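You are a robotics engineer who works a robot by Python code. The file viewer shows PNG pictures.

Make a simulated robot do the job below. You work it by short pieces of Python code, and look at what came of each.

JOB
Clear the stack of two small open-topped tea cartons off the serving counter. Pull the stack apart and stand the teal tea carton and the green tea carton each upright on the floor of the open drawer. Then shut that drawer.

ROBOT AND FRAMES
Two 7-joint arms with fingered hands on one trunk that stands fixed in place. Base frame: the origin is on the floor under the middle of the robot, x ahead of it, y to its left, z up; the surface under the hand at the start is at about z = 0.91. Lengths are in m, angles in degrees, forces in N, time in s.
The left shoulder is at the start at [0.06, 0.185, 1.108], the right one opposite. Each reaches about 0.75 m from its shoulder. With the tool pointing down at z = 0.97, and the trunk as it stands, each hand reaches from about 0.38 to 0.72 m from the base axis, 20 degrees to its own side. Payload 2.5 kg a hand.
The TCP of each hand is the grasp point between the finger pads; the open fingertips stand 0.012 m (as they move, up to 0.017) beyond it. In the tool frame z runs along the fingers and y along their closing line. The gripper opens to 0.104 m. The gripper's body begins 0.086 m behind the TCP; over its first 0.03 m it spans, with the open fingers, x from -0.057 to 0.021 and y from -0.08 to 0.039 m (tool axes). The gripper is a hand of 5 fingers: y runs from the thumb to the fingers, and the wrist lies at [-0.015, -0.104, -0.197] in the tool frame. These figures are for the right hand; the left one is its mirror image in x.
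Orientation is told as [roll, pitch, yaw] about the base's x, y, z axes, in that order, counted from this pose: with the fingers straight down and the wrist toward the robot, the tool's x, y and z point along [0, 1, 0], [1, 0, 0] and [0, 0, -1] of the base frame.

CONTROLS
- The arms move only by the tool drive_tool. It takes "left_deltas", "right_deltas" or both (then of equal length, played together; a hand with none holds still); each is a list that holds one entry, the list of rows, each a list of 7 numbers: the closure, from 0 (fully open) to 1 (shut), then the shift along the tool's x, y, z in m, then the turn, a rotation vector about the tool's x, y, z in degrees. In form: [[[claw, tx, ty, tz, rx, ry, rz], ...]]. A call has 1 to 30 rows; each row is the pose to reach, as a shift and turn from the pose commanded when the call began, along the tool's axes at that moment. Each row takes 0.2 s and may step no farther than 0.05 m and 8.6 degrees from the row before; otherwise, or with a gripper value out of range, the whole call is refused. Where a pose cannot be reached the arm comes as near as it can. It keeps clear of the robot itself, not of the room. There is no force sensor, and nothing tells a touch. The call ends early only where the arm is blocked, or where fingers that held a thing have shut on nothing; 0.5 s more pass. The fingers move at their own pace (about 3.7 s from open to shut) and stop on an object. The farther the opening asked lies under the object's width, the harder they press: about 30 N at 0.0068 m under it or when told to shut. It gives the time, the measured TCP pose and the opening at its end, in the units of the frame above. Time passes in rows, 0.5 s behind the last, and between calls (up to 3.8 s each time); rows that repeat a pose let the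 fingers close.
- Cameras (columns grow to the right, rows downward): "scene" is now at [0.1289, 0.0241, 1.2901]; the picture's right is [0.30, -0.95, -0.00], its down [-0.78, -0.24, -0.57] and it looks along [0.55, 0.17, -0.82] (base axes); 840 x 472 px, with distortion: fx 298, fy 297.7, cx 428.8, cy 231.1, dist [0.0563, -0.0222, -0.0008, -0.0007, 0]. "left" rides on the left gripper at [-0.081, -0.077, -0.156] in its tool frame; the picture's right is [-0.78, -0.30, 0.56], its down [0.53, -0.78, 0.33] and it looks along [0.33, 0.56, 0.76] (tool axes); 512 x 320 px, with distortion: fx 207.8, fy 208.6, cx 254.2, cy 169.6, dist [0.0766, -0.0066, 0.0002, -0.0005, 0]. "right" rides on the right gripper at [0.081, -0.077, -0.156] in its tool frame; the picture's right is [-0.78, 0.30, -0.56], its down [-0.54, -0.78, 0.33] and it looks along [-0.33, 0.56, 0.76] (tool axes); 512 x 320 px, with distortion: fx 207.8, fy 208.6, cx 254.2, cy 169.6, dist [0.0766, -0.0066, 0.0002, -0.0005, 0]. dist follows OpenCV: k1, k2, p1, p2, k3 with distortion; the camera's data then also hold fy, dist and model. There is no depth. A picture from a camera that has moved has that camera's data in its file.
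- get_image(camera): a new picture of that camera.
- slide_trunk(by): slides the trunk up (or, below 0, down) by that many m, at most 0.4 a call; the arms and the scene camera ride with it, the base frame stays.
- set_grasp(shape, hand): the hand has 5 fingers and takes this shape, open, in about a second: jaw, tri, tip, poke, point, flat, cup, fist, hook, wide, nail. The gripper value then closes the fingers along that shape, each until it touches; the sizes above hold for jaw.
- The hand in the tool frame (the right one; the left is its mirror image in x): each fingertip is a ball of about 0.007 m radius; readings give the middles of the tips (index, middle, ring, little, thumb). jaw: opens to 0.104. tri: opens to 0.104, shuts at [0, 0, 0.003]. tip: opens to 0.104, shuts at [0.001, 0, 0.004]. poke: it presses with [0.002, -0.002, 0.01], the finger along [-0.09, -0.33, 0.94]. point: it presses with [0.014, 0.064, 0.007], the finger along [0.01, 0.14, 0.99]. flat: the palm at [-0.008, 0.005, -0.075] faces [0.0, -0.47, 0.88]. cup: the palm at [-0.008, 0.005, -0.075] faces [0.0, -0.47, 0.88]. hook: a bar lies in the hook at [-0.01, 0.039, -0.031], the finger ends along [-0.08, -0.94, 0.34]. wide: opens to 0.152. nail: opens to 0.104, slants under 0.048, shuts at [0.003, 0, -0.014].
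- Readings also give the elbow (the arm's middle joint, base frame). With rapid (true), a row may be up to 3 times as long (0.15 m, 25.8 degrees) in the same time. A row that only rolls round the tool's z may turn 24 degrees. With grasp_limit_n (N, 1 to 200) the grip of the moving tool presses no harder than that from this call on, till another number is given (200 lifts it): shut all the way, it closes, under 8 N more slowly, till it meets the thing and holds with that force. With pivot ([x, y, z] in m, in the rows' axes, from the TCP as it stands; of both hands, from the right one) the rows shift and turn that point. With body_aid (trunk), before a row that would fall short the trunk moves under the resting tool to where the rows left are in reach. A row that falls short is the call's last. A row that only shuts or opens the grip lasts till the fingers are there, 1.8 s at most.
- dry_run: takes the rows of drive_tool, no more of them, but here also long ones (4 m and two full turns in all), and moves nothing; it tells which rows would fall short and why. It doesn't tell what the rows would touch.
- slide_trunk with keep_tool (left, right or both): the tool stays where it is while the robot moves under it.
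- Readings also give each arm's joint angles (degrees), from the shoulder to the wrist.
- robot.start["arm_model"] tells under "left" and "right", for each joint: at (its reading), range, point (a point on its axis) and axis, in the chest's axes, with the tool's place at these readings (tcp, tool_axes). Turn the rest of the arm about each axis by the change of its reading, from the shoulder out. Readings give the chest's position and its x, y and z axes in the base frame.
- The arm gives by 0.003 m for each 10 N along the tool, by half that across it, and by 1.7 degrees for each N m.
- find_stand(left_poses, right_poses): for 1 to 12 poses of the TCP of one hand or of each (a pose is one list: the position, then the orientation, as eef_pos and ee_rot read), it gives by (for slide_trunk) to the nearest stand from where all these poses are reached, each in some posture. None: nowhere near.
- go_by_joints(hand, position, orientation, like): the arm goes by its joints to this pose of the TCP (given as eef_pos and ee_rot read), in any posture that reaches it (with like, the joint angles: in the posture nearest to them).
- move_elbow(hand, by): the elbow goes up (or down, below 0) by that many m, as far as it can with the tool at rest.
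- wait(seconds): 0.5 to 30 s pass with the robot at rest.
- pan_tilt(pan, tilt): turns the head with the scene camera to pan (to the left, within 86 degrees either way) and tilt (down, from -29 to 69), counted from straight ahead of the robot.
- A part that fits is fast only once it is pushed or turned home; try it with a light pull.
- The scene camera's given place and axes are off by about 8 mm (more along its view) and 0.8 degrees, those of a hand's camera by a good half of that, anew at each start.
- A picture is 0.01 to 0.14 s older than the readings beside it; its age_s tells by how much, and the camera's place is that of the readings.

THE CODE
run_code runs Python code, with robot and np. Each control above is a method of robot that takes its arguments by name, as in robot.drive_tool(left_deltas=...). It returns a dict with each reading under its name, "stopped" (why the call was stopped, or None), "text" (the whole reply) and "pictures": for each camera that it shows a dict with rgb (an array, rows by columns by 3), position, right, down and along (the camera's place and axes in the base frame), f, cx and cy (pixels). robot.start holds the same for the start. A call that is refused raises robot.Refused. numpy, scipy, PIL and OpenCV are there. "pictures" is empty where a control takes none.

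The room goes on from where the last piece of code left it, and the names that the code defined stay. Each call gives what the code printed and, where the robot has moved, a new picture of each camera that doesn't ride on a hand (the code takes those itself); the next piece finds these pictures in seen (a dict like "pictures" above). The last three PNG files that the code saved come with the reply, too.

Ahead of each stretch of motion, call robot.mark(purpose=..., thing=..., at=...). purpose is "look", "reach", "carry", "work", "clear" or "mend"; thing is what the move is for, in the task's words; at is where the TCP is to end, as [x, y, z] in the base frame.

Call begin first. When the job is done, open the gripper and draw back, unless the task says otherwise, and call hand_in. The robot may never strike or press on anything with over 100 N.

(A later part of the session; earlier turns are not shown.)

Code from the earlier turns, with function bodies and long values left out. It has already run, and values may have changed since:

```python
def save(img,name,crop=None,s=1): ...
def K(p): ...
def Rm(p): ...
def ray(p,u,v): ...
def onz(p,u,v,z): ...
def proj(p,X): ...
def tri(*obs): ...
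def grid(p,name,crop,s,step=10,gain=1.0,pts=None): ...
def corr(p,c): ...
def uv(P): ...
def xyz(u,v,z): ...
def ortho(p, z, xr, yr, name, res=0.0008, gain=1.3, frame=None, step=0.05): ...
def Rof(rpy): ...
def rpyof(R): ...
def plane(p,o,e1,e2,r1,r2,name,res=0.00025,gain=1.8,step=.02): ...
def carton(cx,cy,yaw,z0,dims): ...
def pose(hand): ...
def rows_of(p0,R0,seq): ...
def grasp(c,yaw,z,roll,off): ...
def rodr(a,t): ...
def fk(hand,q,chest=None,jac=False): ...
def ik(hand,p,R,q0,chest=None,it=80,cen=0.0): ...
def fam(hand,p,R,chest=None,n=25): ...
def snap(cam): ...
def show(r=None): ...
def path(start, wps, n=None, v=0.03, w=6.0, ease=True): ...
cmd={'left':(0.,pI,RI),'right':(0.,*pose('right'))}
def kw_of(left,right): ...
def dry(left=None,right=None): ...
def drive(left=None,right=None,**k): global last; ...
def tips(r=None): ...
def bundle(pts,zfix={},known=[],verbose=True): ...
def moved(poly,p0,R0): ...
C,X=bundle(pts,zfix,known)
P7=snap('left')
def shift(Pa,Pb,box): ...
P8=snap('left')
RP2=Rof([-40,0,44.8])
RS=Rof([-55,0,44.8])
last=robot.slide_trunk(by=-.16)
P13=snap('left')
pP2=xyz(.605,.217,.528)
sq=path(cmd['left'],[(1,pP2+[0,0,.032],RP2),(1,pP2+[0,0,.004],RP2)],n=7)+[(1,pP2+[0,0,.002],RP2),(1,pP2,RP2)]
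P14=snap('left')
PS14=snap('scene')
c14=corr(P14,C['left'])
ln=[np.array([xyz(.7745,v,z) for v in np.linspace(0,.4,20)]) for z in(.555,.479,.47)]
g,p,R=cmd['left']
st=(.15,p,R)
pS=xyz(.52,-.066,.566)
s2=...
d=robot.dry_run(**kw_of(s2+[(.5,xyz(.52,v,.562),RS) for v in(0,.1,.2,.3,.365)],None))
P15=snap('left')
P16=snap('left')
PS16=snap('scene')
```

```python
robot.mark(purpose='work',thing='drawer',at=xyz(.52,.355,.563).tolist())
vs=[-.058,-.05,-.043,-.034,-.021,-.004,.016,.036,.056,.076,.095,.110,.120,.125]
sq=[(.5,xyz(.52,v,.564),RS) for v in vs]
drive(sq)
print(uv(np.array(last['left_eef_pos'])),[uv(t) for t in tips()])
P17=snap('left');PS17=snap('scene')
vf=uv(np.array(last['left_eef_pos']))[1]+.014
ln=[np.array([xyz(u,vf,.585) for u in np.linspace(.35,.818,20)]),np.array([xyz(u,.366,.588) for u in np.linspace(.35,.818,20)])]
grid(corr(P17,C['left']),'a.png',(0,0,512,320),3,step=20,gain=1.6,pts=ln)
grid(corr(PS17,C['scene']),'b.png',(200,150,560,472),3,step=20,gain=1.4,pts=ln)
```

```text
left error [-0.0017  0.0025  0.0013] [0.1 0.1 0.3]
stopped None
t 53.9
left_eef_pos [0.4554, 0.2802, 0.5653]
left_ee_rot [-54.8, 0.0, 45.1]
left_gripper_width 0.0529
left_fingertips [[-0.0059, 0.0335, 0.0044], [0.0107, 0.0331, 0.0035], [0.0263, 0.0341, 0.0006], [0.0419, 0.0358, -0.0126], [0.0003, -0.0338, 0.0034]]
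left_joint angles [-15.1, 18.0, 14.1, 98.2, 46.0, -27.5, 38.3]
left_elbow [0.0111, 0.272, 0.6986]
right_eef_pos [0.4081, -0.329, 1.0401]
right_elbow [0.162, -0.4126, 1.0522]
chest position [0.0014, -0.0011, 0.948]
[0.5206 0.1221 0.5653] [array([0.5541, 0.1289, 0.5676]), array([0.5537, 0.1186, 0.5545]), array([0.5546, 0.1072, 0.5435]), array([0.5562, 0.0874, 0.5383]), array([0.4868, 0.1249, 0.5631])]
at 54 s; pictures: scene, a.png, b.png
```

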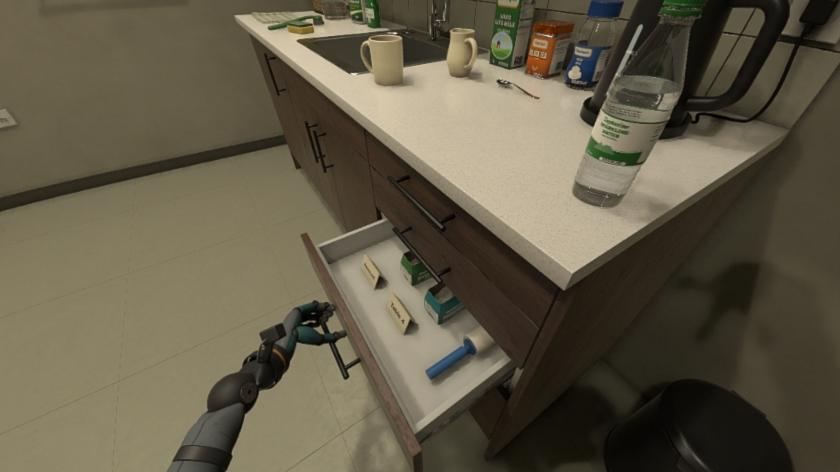

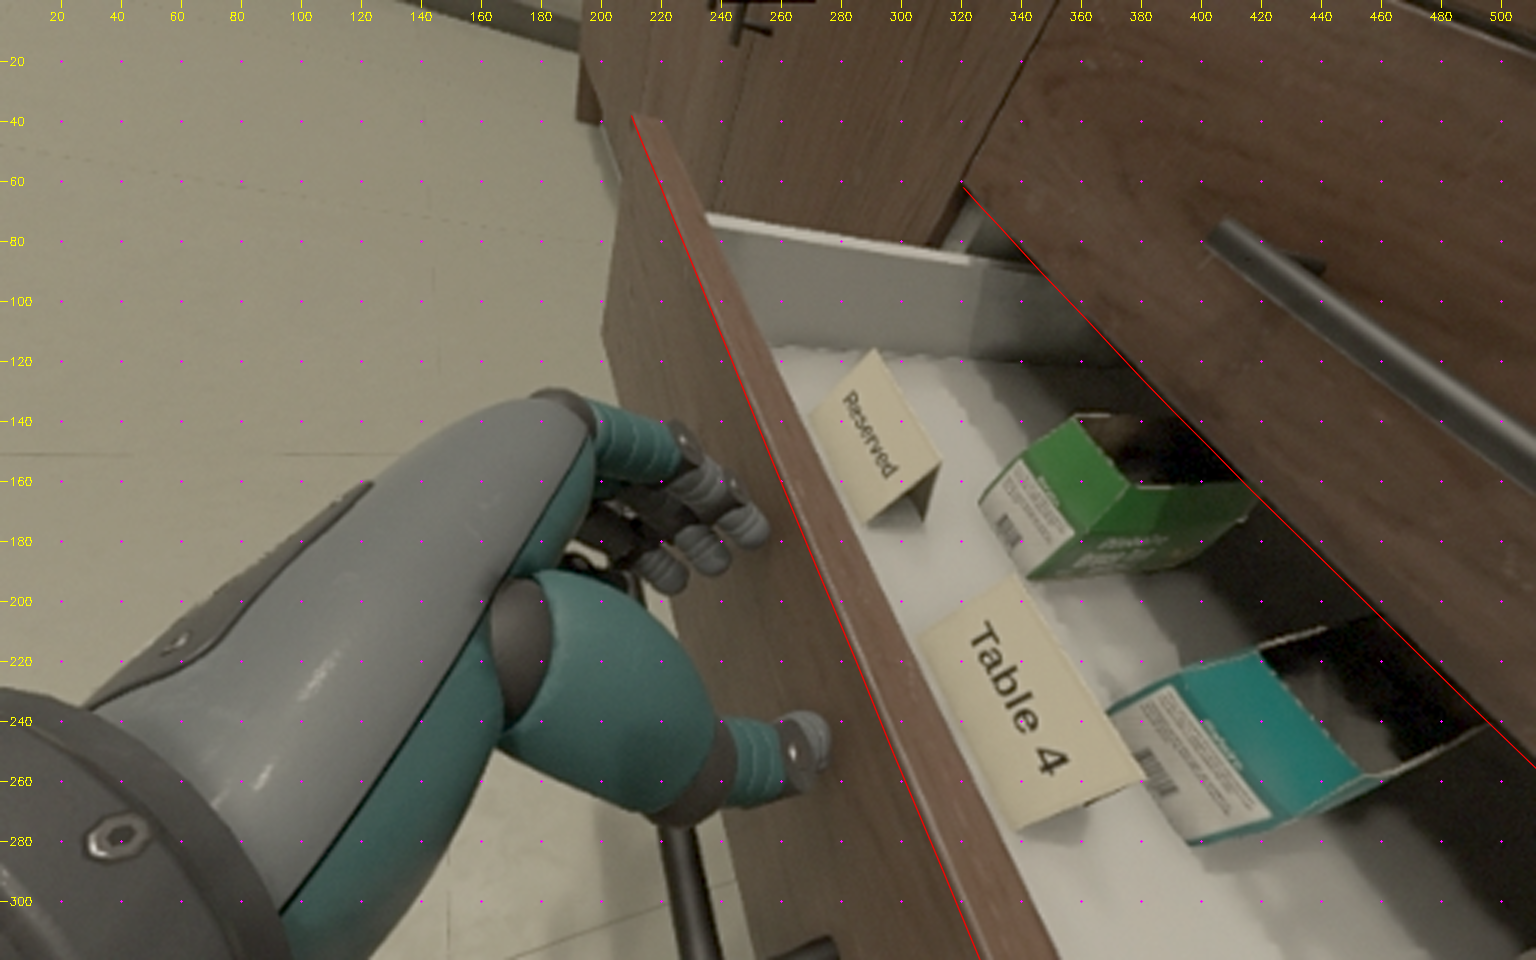

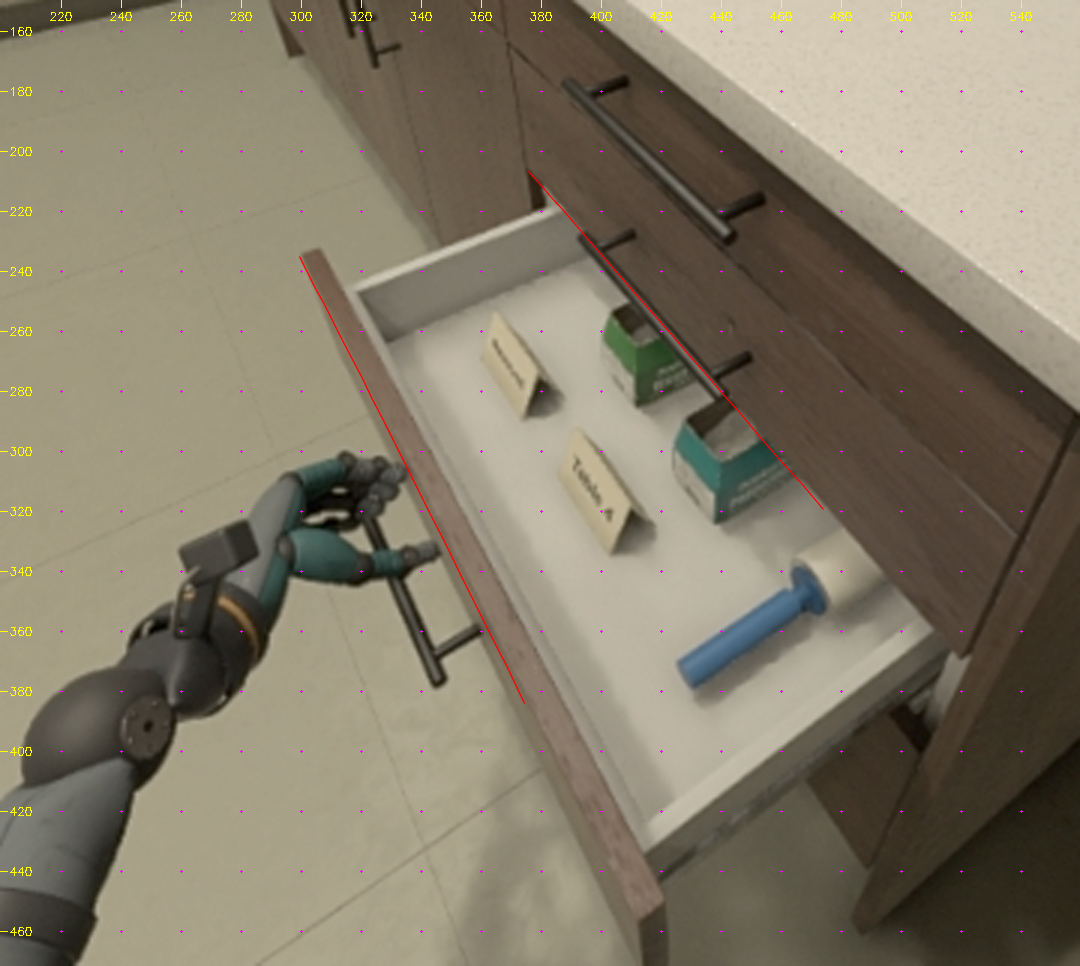

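```python
vs=[.129,.142,.160,.181,.202,.223,.244,.265,.285,.303,.318,.330,.339,.345,.350,.3535]
sq=[(.5,xyz(.52,v,.564),RS) for v in vs]
dry(sq)
drive(sq)
print(uv(np.array(last['left_eef_pos'])),[uv(t) for t in tips()])
P18=snap('left');PS18=snap('scene')
grid(corr(P18,C['left']),'a.png',(0,0,512,320),3,step=20,gain=1.6)
grid(corr(PS18,C['scene']),'b.png',(340,170,580,440),4,step=20,gain=1.7,pts=[np.array([xyz(u,.329,.5146) for u in np.linspace(.422,.622,20)])])
```

```text
every row is in reach
left fingertips at the last pose, as now bent (base frame): [[0.648, 0.132, 0.567], [0.641, 0.139, 0.553], [0.634, 0.148, 0.541], [0.622, 0.163, 0.537], [0.597, 0.088, 0.562]]
left error [-0.0008  0.002  -0.0007] [ 0.2 -0.2  0.3]
stopped None
t 57.6
left_eef_pos [0.6173, 0.1176, 0.5633]
left_ee_rot [-55.0, -0.3, 45.1]
left_gripper_width 0.0519
left_fingertips [[-0.0052, 0.03, 0.0029], [0.0107, 0.0331, 0.0035], [0.0263, 0.0341, 0.0006], [0.0419, 0.0358, -0.0126], [0.0003, -0.0338, 0.0034]]
left_joint angles [19.5, -0.9, -3.6, 67.0, -3.0, -23.6, 70.7]
left_elbow [0.1691, 0.1808, 0.7015]
right_eef_pos [0.4081, -0.3297, 1.0399]
right_elbow [0.162, -0.4126, 1.0522]
chest position [0.0008, 0.0003, 0.9487]
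[0.5209 0.3515 0.5633] [array([0.5509, 0.3567, 0.5661]), array([0.554 , 0.3481, 0.5527]), array([0.555 , 0.3368, 0.5416]), array([0.5566, 0.317 , 0.5364]), array([0.4871, 0.3543, 0.5609])]
at 58 s; pictures: scene, a.png, b.png
```

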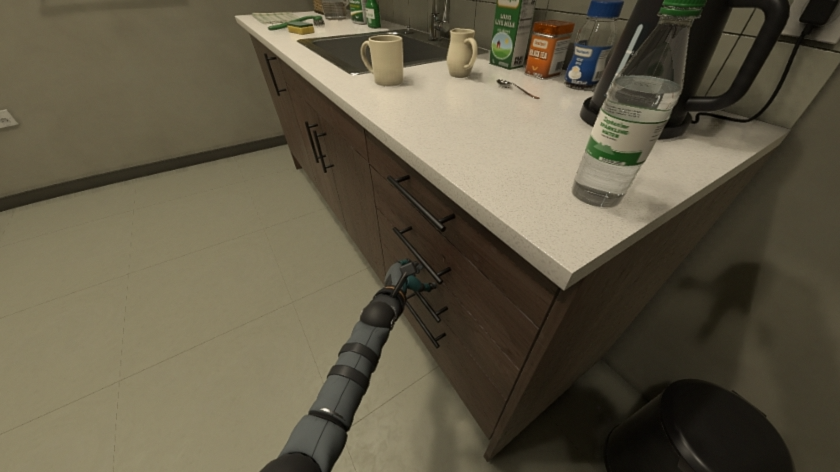

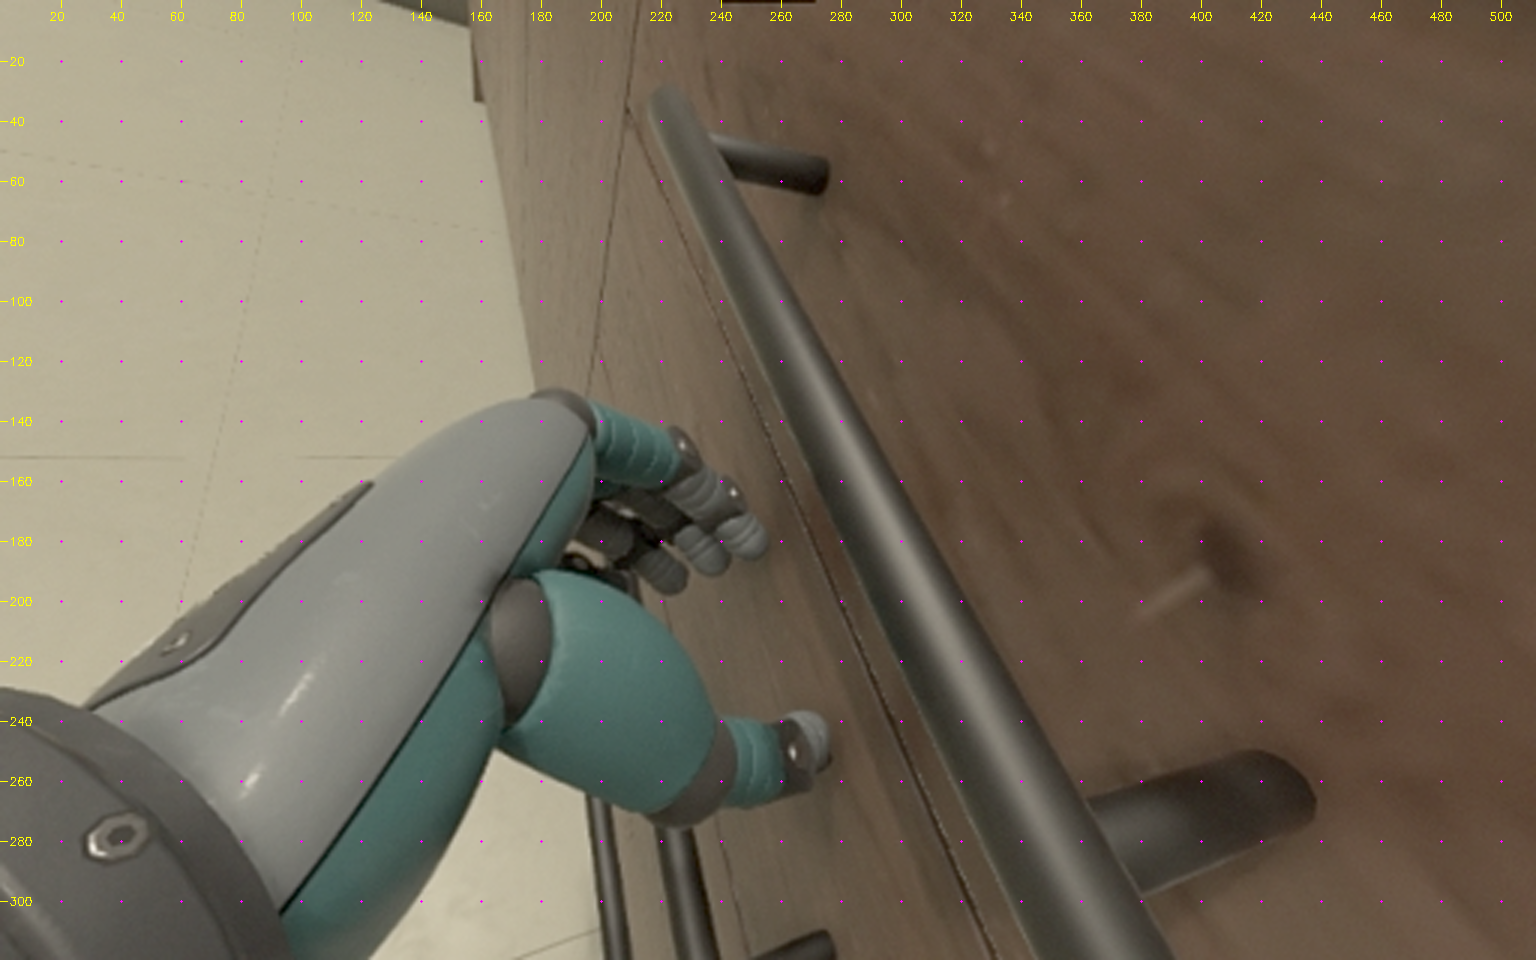

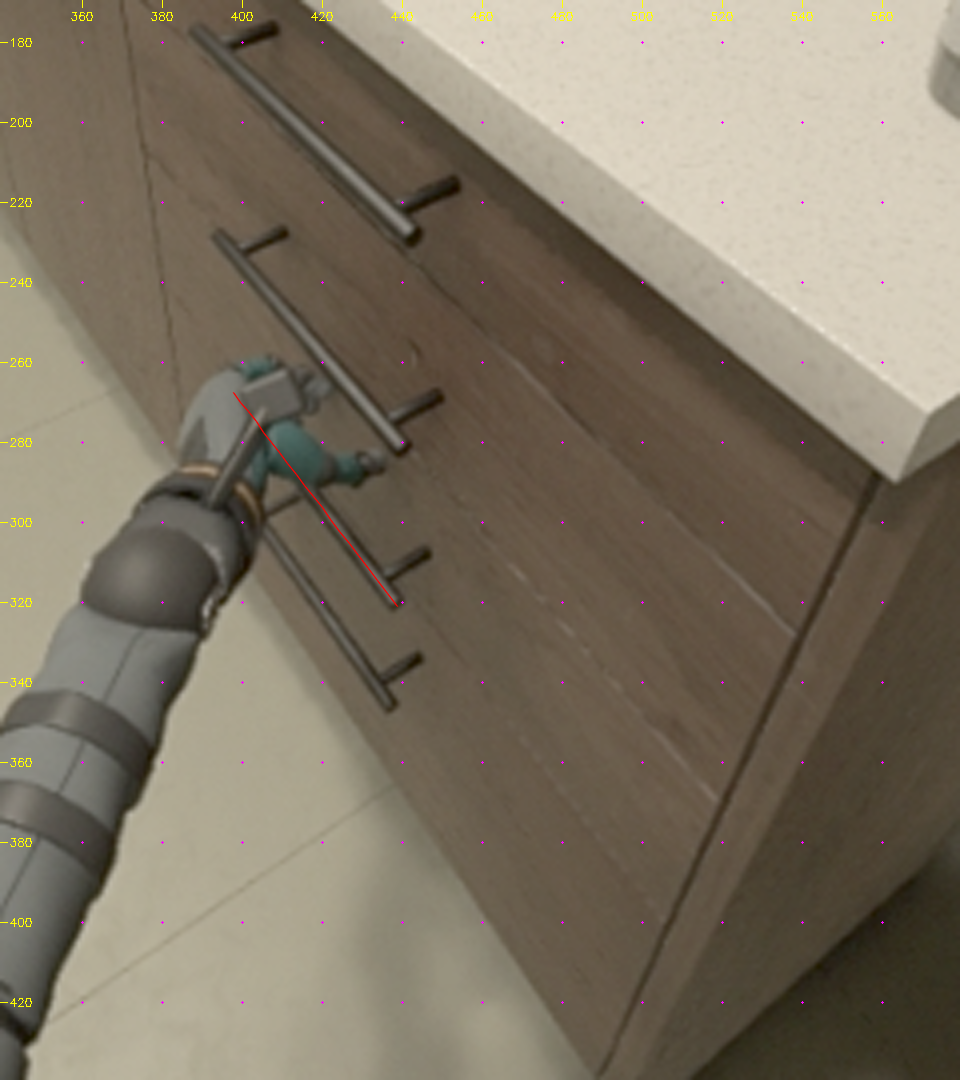

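```python
pE=xyz(.52,.18,.60)
robot.mark(purpose='clear',thing='drawer',at=pE.tolist())
drive(path(cmd['left'],[(.4,xyz(.52,.305,.572),RS),(0.,pE,RS)],n=9))
P19=snap('left');PS19=snap('scene')
grid(corr(P19,C['left']),'a.png',(0,0,512,320),2,step=40,gain=1.5)
grid(corr(PS19,C['scene']),'b.png',(340,170,580,440),4,step=20,gain=1.7,pts=[np.array([xyz(u,.329,.5146) for u in np.linspace(.422,.622,20)])])
```

```text
left error [ 0.0031 -0.0017  0.0021] [-0.3 -0.1 -0.5]
stopped None
t 59.9
left_eef_pos [0.4989, 0.237, 0.6021]
left_ee_rot [-55.3, 0.1, 44.3]
left_gripper_width 0.0993
left_fingertips [[-0.0052, 0.0585, 0.0027], [0.0107, 0.0591, 0.0041], [0.0275, 0.0601, 0.0004], [0.0439, 0.0569, -0.0191], [-0.0004, -0.0586, 0.0024]]
left_joint angles [-7.5, 27.0, -1.5, 102.2, 20.1, -30.0, 74.6]
left_elbow [0.0477, 0.3078, 0.7074]
right_eef_pos [0.4087, -0.3297, 1.0397]
right_elbow [0.162, -0.4126, 1.0522]
chest position [0.0018, 0.0007, 0.9482]
at 60 s; pictures: scene, a.png, b.png
```

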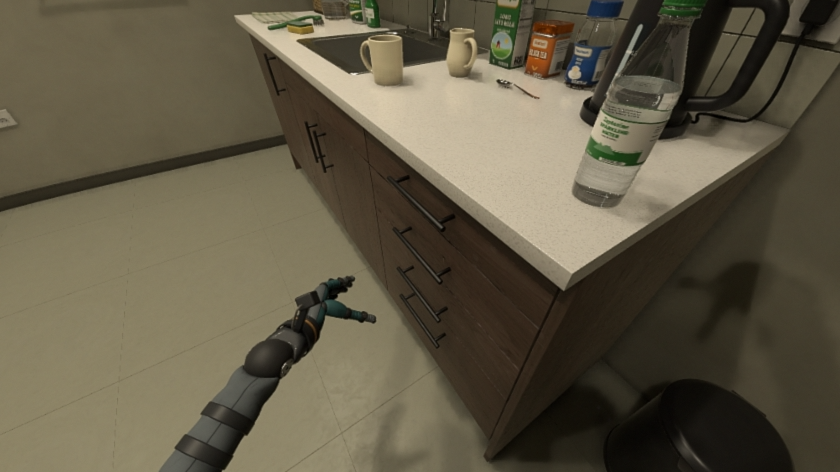

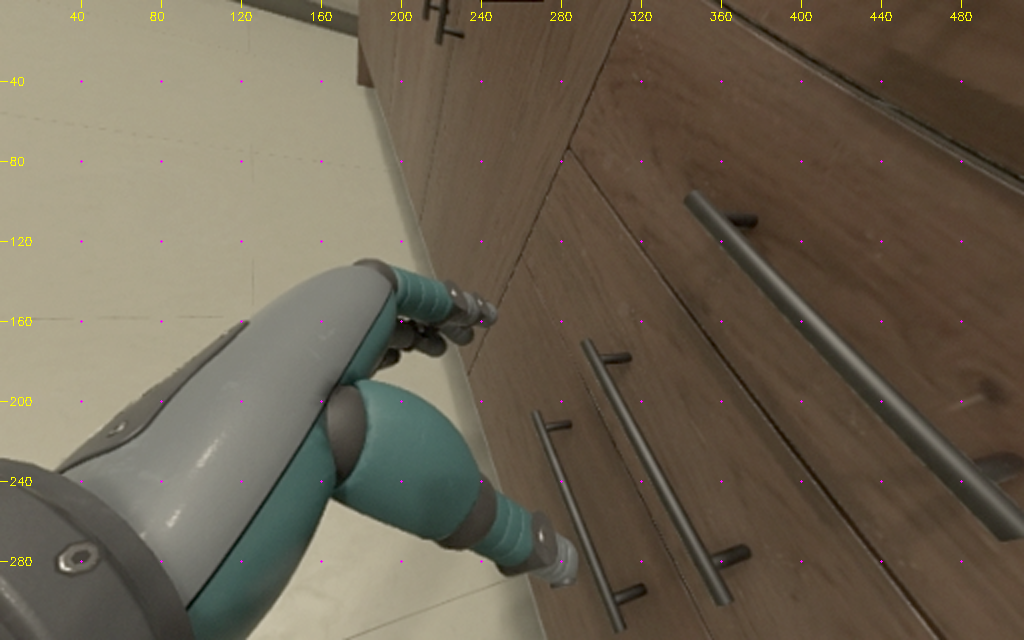

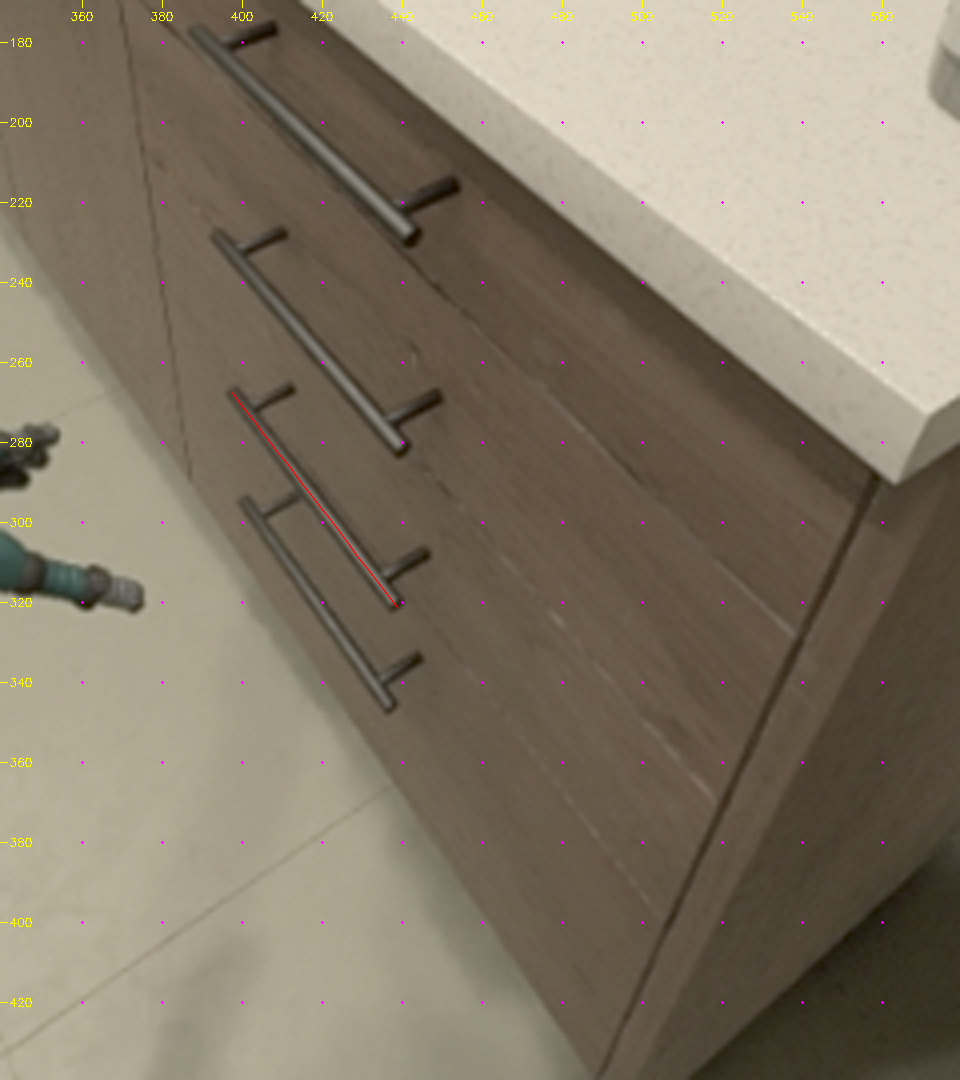

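Request:
hand_in()

```text
Handed in.
```

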